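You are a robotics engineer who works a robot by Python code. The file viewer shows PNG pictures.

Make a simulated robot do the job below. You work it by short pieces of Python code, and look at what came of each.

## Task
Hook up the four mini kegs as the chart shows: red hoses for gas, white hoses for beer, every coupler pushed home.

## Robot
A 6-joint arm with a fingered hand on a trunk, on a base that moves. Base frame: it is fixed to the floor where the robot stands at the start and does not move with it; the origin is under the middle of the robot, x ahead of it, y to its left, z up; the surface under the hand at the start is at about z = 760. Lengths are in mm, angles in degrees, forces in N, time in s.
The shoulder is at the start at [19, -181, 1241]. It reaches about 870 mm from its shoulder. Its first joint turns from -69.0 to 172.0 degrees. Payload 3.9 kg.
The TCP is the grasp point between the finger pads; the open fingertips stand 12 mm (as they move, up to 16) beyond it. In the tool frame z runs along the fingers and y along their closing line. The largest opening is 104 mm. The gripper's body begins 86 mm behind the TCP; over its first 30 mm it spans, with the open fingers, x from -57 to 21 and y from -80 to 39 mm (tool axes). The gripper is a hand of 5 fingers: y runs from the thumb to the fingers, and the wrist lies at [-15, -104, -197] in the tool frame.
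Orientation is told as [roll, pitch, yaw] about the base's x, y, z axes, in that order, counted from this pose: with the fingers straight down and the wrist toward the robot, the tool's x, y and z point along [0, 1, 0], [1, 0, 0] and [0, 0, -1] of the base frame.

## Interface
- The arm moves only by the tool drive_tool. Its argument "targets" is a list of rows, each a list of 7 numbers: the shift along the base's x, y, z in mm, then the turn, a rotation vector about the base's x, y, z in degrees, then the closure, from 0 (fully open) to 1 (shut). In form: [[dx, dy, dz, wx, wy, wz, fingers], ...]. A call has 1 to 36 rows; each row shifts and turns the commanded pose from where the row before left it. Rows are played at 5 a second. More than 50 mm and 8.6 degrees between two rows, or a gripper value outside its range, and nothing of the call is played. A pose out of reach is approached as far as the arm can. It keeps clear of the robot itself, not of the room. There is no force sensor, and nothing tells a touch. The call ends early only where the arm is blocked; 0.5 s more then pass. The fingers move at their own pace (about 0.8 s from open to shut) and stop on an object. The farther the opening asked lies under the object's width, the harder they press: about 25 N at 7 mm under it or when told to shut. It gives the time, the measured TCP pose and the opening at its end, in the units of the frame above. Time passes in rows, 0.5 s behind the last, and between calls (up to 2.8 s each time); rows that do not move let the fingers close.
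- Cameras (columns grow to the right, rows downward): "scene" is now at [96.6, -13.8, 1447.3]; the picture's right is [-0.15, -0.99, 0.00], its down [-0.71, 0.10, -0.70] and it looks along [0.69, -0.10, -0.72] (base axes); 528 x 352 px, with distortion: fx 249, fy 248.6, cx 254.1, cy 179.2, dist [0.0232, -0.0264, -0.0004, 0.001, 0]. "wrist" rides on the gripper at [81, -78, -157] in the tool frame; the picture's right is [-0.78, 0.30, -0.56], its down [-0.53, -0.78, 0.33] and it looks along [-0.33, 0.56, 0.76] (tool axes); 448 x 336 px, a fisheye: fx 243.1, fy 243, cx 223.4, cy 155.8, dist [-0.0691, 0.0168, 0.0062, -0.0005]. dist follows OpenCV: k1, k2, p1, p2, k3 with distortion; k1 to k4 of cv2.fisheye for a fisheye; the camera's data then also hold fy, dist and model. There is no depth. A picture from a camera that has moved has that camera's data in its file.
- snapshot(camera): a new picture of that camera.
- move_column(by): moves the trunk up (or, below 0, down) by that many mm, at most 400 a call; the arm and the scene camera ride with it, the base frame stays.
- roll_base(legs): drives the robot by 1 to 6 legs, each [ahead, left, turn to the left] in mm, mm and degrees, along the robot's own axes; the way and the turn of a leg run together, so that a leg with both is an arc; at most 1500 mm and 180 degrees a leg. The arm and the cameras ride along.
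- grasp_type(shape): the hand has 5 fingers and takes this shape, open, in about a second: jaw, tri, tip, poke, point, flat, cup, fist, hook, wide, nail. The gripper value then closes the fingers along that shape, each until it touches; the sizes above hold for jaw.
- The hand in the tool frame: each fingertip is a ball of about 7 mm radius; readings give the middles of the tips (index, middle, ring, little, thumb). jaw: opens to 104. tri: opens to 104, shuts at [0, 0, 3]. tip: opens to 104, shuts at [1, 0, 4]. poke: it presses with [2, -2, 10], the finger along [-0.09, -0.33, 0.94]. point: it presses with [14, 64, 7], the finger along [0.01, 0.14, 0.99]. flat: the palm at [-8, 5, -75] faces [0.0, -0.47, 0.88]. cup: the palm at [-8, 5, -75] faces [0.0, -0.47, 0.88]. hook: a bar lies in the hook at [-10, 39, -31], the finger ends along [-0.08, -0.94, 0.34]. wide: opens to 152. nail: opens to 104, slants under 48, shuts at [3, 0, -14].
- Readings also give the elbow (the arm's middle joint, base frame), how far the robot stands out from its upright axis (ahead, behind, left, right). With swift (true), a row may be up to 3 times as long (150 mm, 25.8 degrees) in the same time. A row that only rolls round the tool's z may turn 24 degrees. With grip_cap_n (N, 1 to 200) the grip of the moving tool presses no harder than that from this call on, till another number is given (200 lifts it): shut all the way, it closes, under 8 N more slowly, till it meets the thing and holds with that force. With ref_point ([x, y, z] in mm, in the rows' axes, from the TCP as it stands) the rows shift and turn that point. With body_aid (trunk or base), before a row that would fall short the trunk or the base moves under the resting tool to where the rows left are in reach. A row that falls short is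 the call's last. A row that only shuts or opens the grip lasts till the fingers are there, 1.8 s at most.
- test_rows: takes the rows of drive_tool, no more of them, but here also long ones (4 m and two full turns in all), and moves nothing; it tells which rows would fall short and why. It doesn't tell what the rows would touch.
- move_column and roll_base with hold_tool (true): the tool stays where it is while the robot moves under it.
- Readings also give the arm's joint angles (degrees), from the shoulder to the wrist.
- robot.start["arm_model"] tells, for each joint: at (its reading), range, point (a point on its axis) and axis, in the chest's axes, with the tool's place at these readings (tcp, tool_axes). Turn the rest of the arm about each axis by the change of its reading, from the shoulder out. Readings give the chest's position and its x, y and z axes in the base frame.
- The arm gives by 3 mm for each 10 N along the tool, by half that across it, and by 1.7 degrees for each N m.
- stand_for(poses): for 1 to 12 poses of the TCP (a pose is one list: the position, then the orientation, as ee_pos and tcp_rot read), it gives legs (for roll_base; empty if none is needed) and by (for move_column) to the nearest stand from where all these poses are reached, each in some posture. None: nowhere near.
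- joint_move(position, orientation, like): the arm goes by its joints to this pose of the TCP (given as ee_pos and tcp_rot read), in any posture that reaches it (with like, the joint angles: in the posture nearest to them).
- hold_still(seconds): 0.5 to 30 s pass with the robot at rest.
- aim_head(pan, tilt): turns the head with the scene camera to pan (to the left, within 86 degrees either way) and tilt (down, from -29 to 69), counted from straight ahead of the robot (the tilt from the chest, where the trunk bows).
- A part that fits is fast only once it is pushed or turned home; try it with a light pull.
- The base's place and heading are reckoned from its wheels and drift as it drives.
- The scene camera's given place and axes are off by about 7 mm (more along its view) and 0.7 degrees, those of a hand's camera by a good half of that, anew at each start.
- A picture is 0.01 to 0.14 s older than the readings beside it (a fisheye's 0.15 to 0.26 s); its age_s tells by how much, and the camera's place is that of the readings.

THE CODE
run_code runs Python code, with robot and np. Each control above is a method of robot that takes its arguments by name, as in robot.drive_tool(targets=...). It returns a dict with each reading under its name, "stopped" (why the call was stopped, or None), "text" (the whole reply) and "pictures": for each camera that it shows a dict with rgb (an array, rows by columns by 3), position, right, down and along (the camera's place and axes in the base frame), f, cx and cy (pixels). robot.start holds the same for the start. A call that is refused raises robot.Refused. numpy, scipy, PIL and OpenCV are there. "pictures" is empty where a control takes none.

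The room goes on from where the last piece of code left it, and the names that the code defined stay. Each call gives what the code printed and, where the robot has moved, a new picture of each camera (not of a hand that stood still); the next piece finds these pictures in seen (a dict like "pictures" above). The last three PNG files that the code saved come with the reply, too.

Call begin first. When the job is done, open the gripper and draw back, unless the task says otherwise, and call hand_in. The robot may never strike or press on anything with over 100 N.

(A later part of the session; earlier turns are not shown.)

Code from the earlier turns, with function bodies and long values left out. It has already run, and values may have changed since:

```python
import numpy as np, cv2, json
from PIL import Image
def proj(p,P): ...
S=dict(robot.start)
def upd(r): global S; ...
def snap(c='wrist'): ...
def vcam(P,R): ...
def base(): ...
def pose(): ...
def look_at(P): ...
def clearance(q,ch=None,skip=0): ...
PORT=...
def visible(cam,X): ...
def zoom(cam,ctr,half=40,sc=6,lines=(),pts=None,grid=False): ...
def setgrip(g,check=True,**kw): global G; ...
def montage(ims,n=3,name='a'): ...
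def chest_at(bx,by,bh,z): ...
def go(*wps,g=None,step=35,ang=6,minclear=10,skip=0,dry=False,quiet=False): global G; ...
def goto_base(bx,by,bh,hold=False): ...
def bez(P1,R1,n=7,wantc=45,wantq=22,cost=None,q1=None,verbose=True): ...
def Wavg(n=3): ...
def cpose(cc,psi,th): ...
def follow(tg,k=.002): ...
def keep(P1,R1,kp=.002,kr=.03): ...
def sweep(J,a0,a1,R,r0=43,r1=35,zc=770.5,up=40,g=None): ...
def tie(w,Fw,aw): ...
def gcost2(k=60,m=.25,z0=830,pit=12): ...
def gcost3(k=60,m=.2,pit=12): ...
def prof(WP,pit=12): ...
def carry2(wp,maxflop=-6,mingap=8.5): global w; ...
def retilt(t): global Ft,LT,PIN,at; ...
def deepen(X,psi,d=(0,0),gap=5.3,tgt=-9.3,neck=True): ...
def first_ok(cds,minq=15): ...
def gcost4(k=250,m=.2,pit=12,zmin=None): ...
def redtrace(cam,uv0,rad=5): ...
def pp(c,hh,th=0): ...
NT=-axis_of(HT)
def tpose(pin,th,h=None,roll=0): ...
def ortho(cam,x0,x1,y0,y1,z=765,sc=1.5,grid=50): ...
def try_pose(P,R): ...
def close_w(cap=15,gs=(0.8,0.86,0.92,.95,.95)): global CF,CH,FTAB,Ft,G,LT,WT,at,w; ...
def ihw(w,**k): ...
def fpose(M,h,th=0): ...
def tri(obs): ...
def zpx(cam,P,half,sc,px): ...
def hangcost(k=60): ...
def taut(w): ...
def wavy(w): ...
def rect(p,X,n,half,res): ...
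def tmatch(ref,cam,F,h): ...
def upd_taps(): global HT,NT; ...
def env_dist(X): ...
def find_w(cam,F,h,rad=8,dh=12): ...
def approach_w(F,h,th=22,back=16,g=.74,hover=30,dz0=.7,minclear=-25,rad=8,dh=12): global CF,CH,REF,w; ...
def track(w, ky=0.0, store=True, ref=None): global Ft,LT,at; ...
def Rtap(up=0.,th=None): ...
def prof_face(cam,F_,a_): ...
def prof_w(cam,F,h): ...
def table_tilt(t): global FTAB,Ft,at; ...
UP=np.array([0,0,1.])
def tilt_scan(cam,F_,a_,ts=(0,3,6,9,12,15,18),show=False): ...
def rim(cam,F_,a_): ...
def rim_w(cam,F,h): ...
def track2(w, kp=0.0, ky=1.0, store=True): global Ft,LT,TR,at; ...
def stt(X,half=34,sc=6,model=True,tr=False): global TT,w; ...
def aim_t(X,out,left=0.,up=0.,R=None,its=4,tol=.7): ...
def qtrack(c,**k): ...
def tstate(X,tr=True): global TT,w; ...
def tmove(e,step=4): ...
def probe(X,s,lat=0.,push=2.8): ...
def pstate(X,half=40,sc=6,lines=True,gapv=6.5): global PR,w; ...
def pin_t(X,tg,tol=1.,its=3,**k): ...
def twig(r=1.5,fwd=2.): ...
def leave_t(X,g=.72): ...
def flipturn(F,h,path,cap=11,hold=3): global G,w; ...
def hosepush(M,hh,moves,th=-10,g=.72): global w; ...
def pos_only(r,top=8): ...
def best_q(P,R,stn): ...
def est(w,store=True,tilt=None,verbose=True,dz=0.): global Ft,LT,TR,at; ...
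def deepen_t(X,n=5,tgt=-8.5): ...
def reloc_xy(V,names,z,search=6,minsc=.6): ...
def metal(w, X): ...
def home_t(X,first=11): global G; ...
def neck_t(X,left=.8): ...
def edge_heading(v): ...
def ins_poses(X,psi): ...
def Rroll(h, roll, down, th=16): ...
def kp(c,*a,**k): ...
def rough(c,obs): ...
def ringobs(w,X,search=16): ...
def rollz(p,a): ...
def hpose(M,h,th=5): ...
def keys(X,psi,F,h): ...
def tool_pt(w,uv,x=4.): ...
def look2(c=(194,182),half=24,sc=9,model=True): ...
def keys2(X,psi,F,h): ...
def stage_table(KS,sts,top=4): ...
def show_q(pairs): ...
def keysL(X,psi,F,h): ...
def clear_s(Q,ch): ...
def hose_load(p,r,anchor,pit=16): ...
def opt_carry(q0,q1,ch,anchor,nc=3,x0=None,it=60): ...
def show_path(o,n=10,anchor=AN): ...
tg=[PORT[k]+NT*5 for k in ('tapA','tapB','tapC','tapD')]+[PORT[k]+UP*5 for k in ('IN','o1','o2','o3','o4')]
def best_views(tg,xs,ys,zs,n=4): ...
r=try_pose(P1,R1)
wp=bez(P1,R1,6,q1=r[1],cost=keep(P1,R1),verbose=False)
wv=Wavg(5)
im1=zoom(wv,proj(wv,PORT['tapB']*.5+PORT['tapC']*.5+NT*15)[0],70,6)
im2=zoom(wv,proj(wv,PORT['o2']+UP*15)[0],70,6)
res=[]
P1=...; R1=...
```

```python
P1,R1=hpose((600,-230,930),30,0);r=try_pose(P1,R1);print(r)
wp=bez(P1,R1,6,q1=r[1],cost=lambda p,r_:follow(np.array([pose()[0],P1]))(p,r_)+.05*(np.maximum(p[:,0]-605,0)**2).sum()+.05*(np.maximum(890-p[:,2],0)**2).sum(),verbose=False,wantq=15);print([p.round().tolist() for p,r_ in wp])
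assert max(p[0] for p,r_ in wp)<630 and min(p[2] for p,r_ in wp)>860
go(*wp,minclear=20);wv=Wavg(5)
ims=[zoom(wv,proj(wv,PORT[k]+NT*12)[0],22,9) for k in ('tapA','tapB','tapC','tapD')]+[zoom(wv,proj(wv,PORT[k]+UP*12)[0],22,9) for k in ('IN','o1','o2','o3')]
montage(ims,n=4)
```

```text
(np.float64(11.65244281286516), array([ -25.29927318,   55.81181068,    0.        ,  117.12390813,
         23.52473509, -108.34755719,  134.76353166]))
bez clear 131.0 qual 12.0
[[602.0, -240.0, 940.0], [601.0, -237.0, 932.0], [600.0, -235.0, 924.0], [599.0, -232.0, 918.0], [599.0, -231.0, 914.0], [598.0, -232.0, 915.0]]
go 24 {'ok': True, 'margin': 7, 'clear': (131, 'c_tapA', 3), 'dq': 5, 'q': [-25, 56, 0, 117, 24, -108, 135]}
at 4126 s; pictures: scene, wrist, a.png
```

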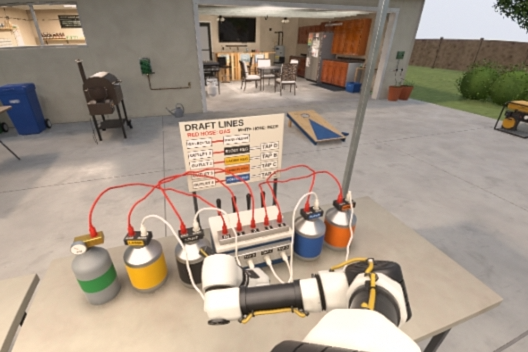

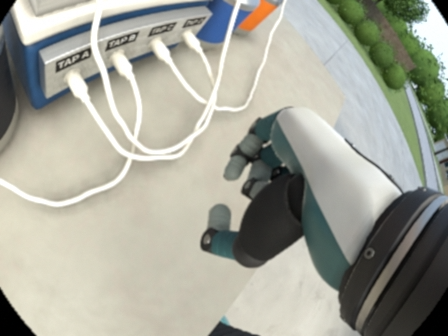

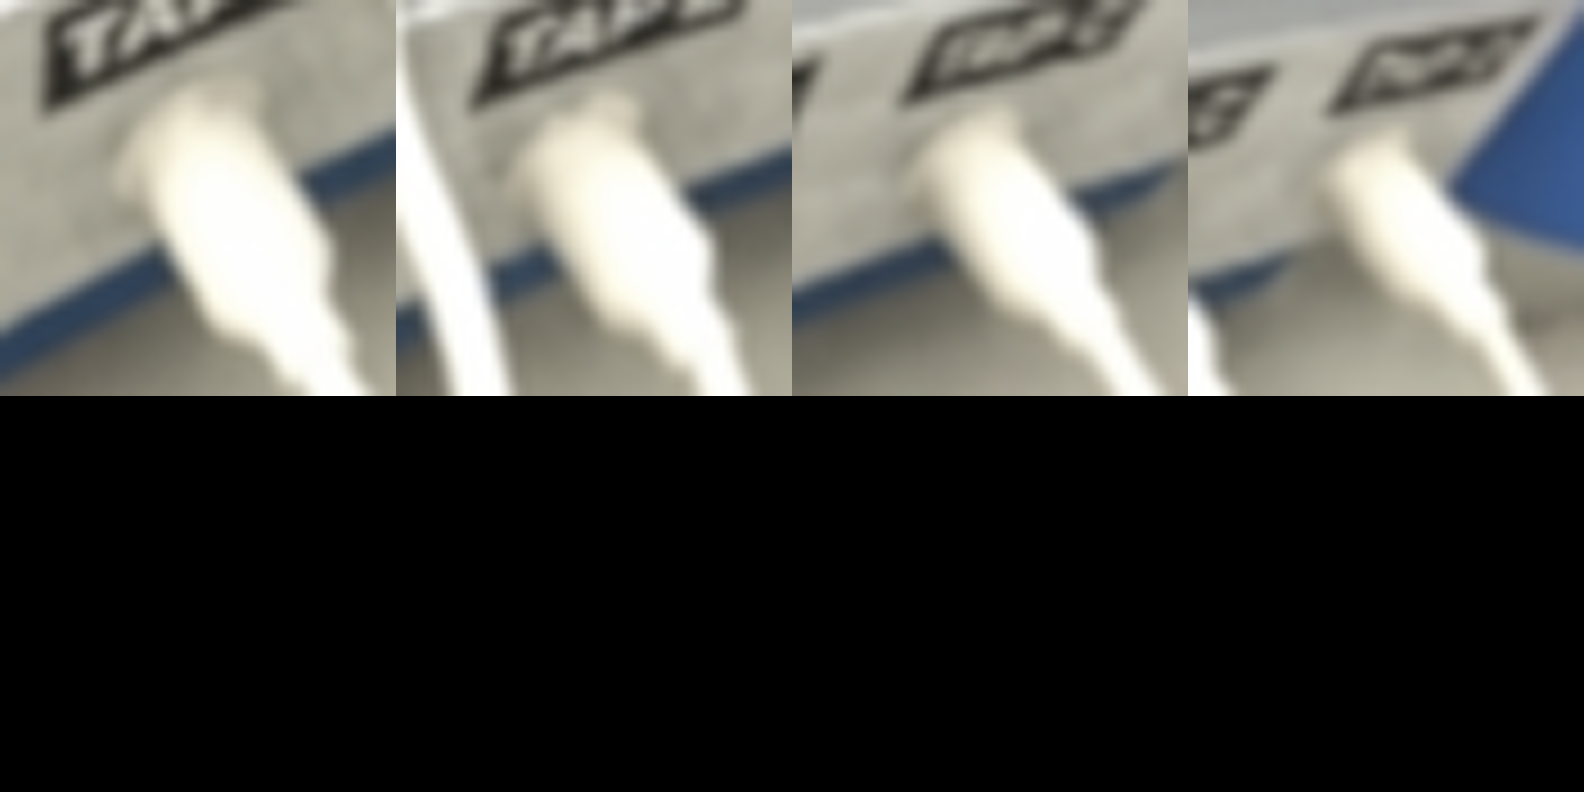

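```python
out=best_views(tg[4:],(580,620),(-130,-200,-270,-340),(1020,1070),n=2)
c_,r=out[0];P1,R1=cpose(c_[3:],c_[1],c_[2])
wp=bez(P1,R1,6,q1=r[1],cost=lambda p,r_:follow(np.array([pose()[0],P1]))(p,r_)+.05*(np.maximum(p[:,0]-620,0)**2).sum()+.05*(np.maximum(900-p[:,2],0)**2).sum(),verbose=False,wantq=15);print([p.round().tolist() for p,r_ in wp])
assert max(p[0] for p,r_ in wp)<645 and min(p[2] for p,r_ in wp)>860
go(*wp,minclear=20);wv=Wavg(5)
ks=['IN','o1','o2','o3','o4','stoutG','stoutB','porterG','porterB','amberB']
ims=[np.ascontiguousarray(np.rot90(zoom(wv,proj(wv,PORT[k]+UP*12)[0],20,9))) for k in ks]
montage(ims,n=5)
```

```text
60
[ 418.  -70.   25.  620. -270. 1020.] 17
[ 454.  -70.   25.  620. -200. 1070.] 15
bez clear 134.0 qual 13.0
[[602.0, -235.0, 922.0], [605.0, -241.0, 934.0], [608.0, -250.0, 950.0], [612.0, -261.0, 971.0], [617.0, -272.0, 993.0], [625.0, -284.0, 1017.0]]
go 20 {'ok': True, 'margin': 8, 'clear': (134, 'c_tapB', 3), 'dq': 6, 'q': [-34, 54, 0, 120, -22, -103, 36]}
at 4132 s; pictures: scene, wrist, a.png
```

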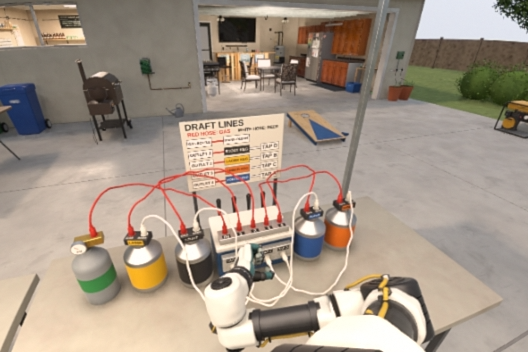

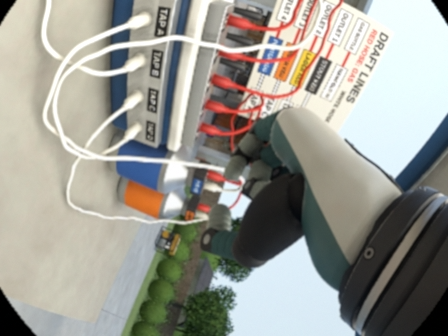

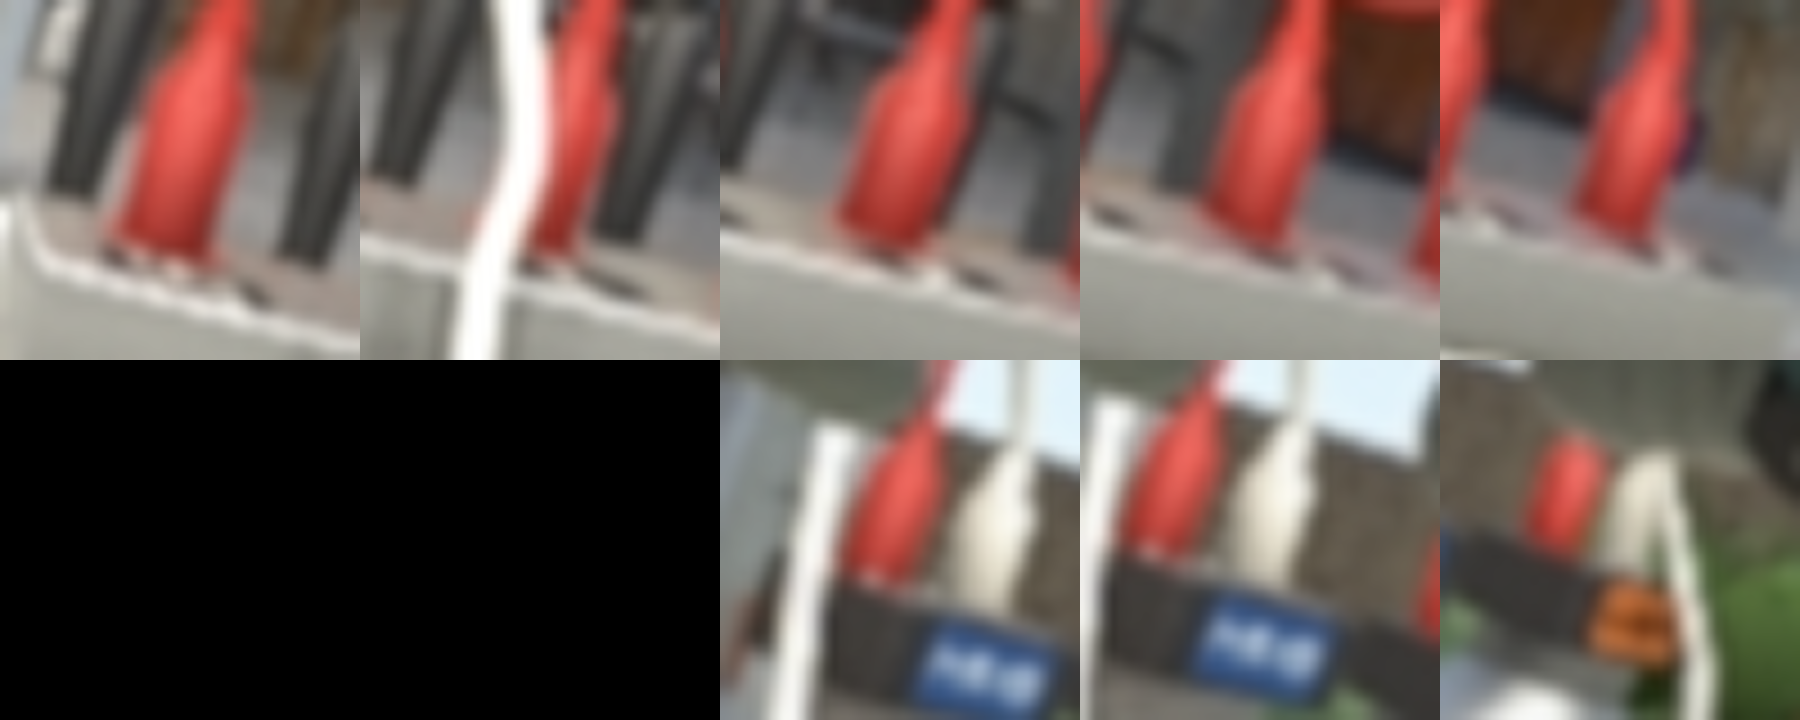

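```python
b=base();goto_base(b[0]-200,b[1],b[2]);setgrip(0.)
look_at([830,-200,900]);upd(robot.hold_still(seconds=3));print(pose()[0].round(),S['finger_gap'])
c=snap('scene');acc=np.mean([snap('scene')['rgb'].astype(np.float32) for i in range(3)],0).astype(np.uint8)
Image.fromarray(cv2.resize(acc[90:250,100:400],None,fx=5,fy=5,interpolation=cv2.INTER_LANCZOS4)).save('a.png')
```

```text
base [-159.4, -121.2, 54.7] None []
[ 426. -280. 1017.] 101.9
at 4141 s; pictures: scene, wrist, a.png
```

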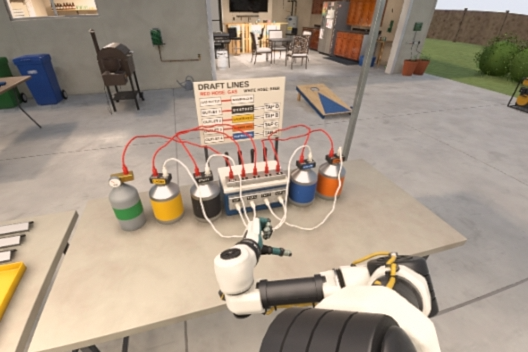

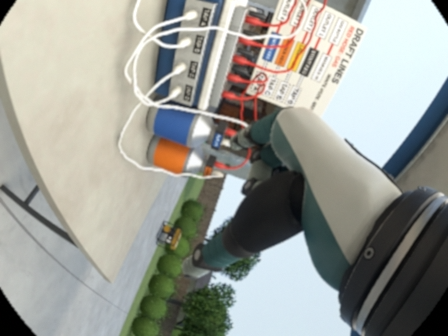

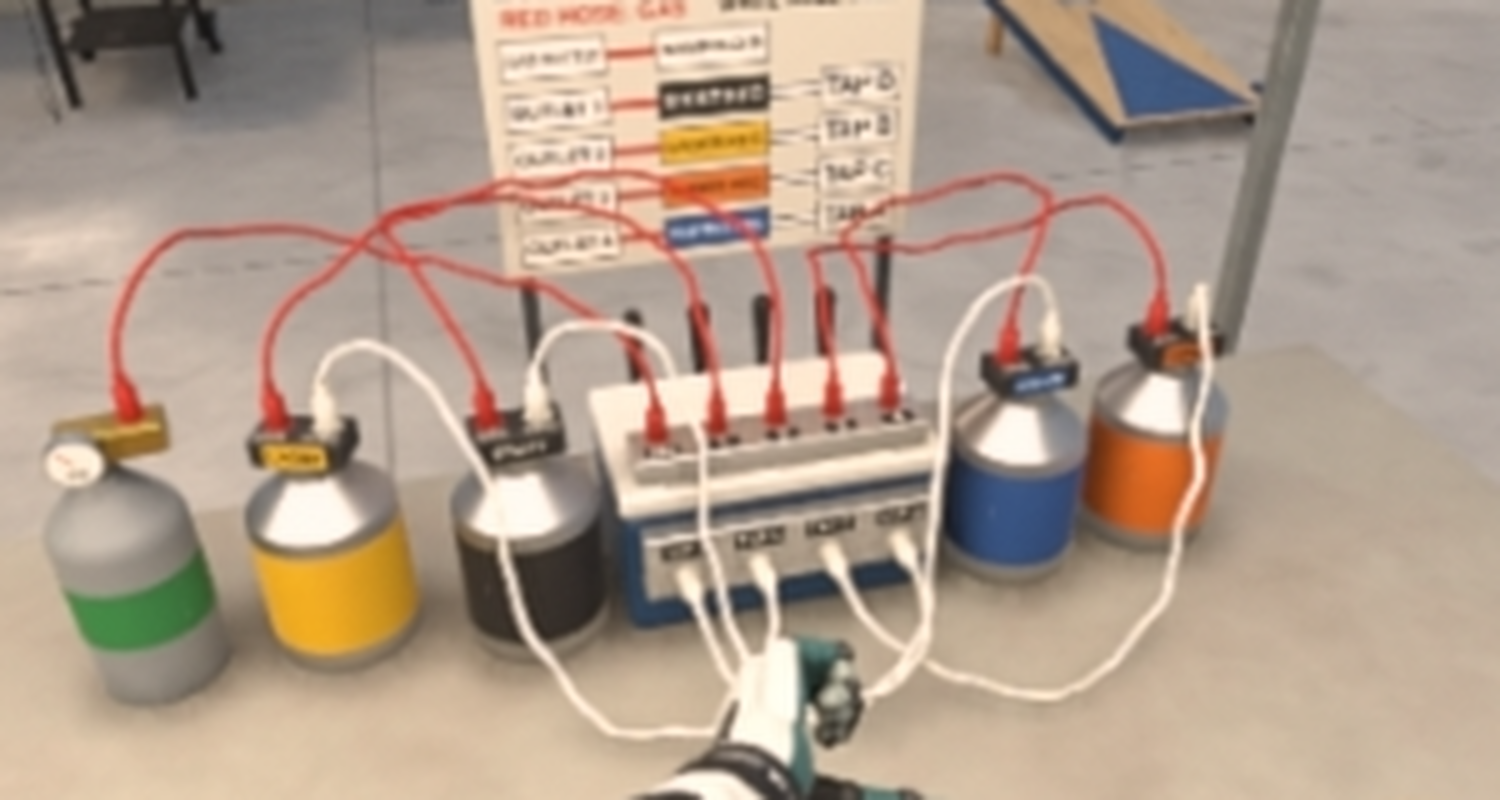

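Request:
hand_in()

```text
Handed in.
```

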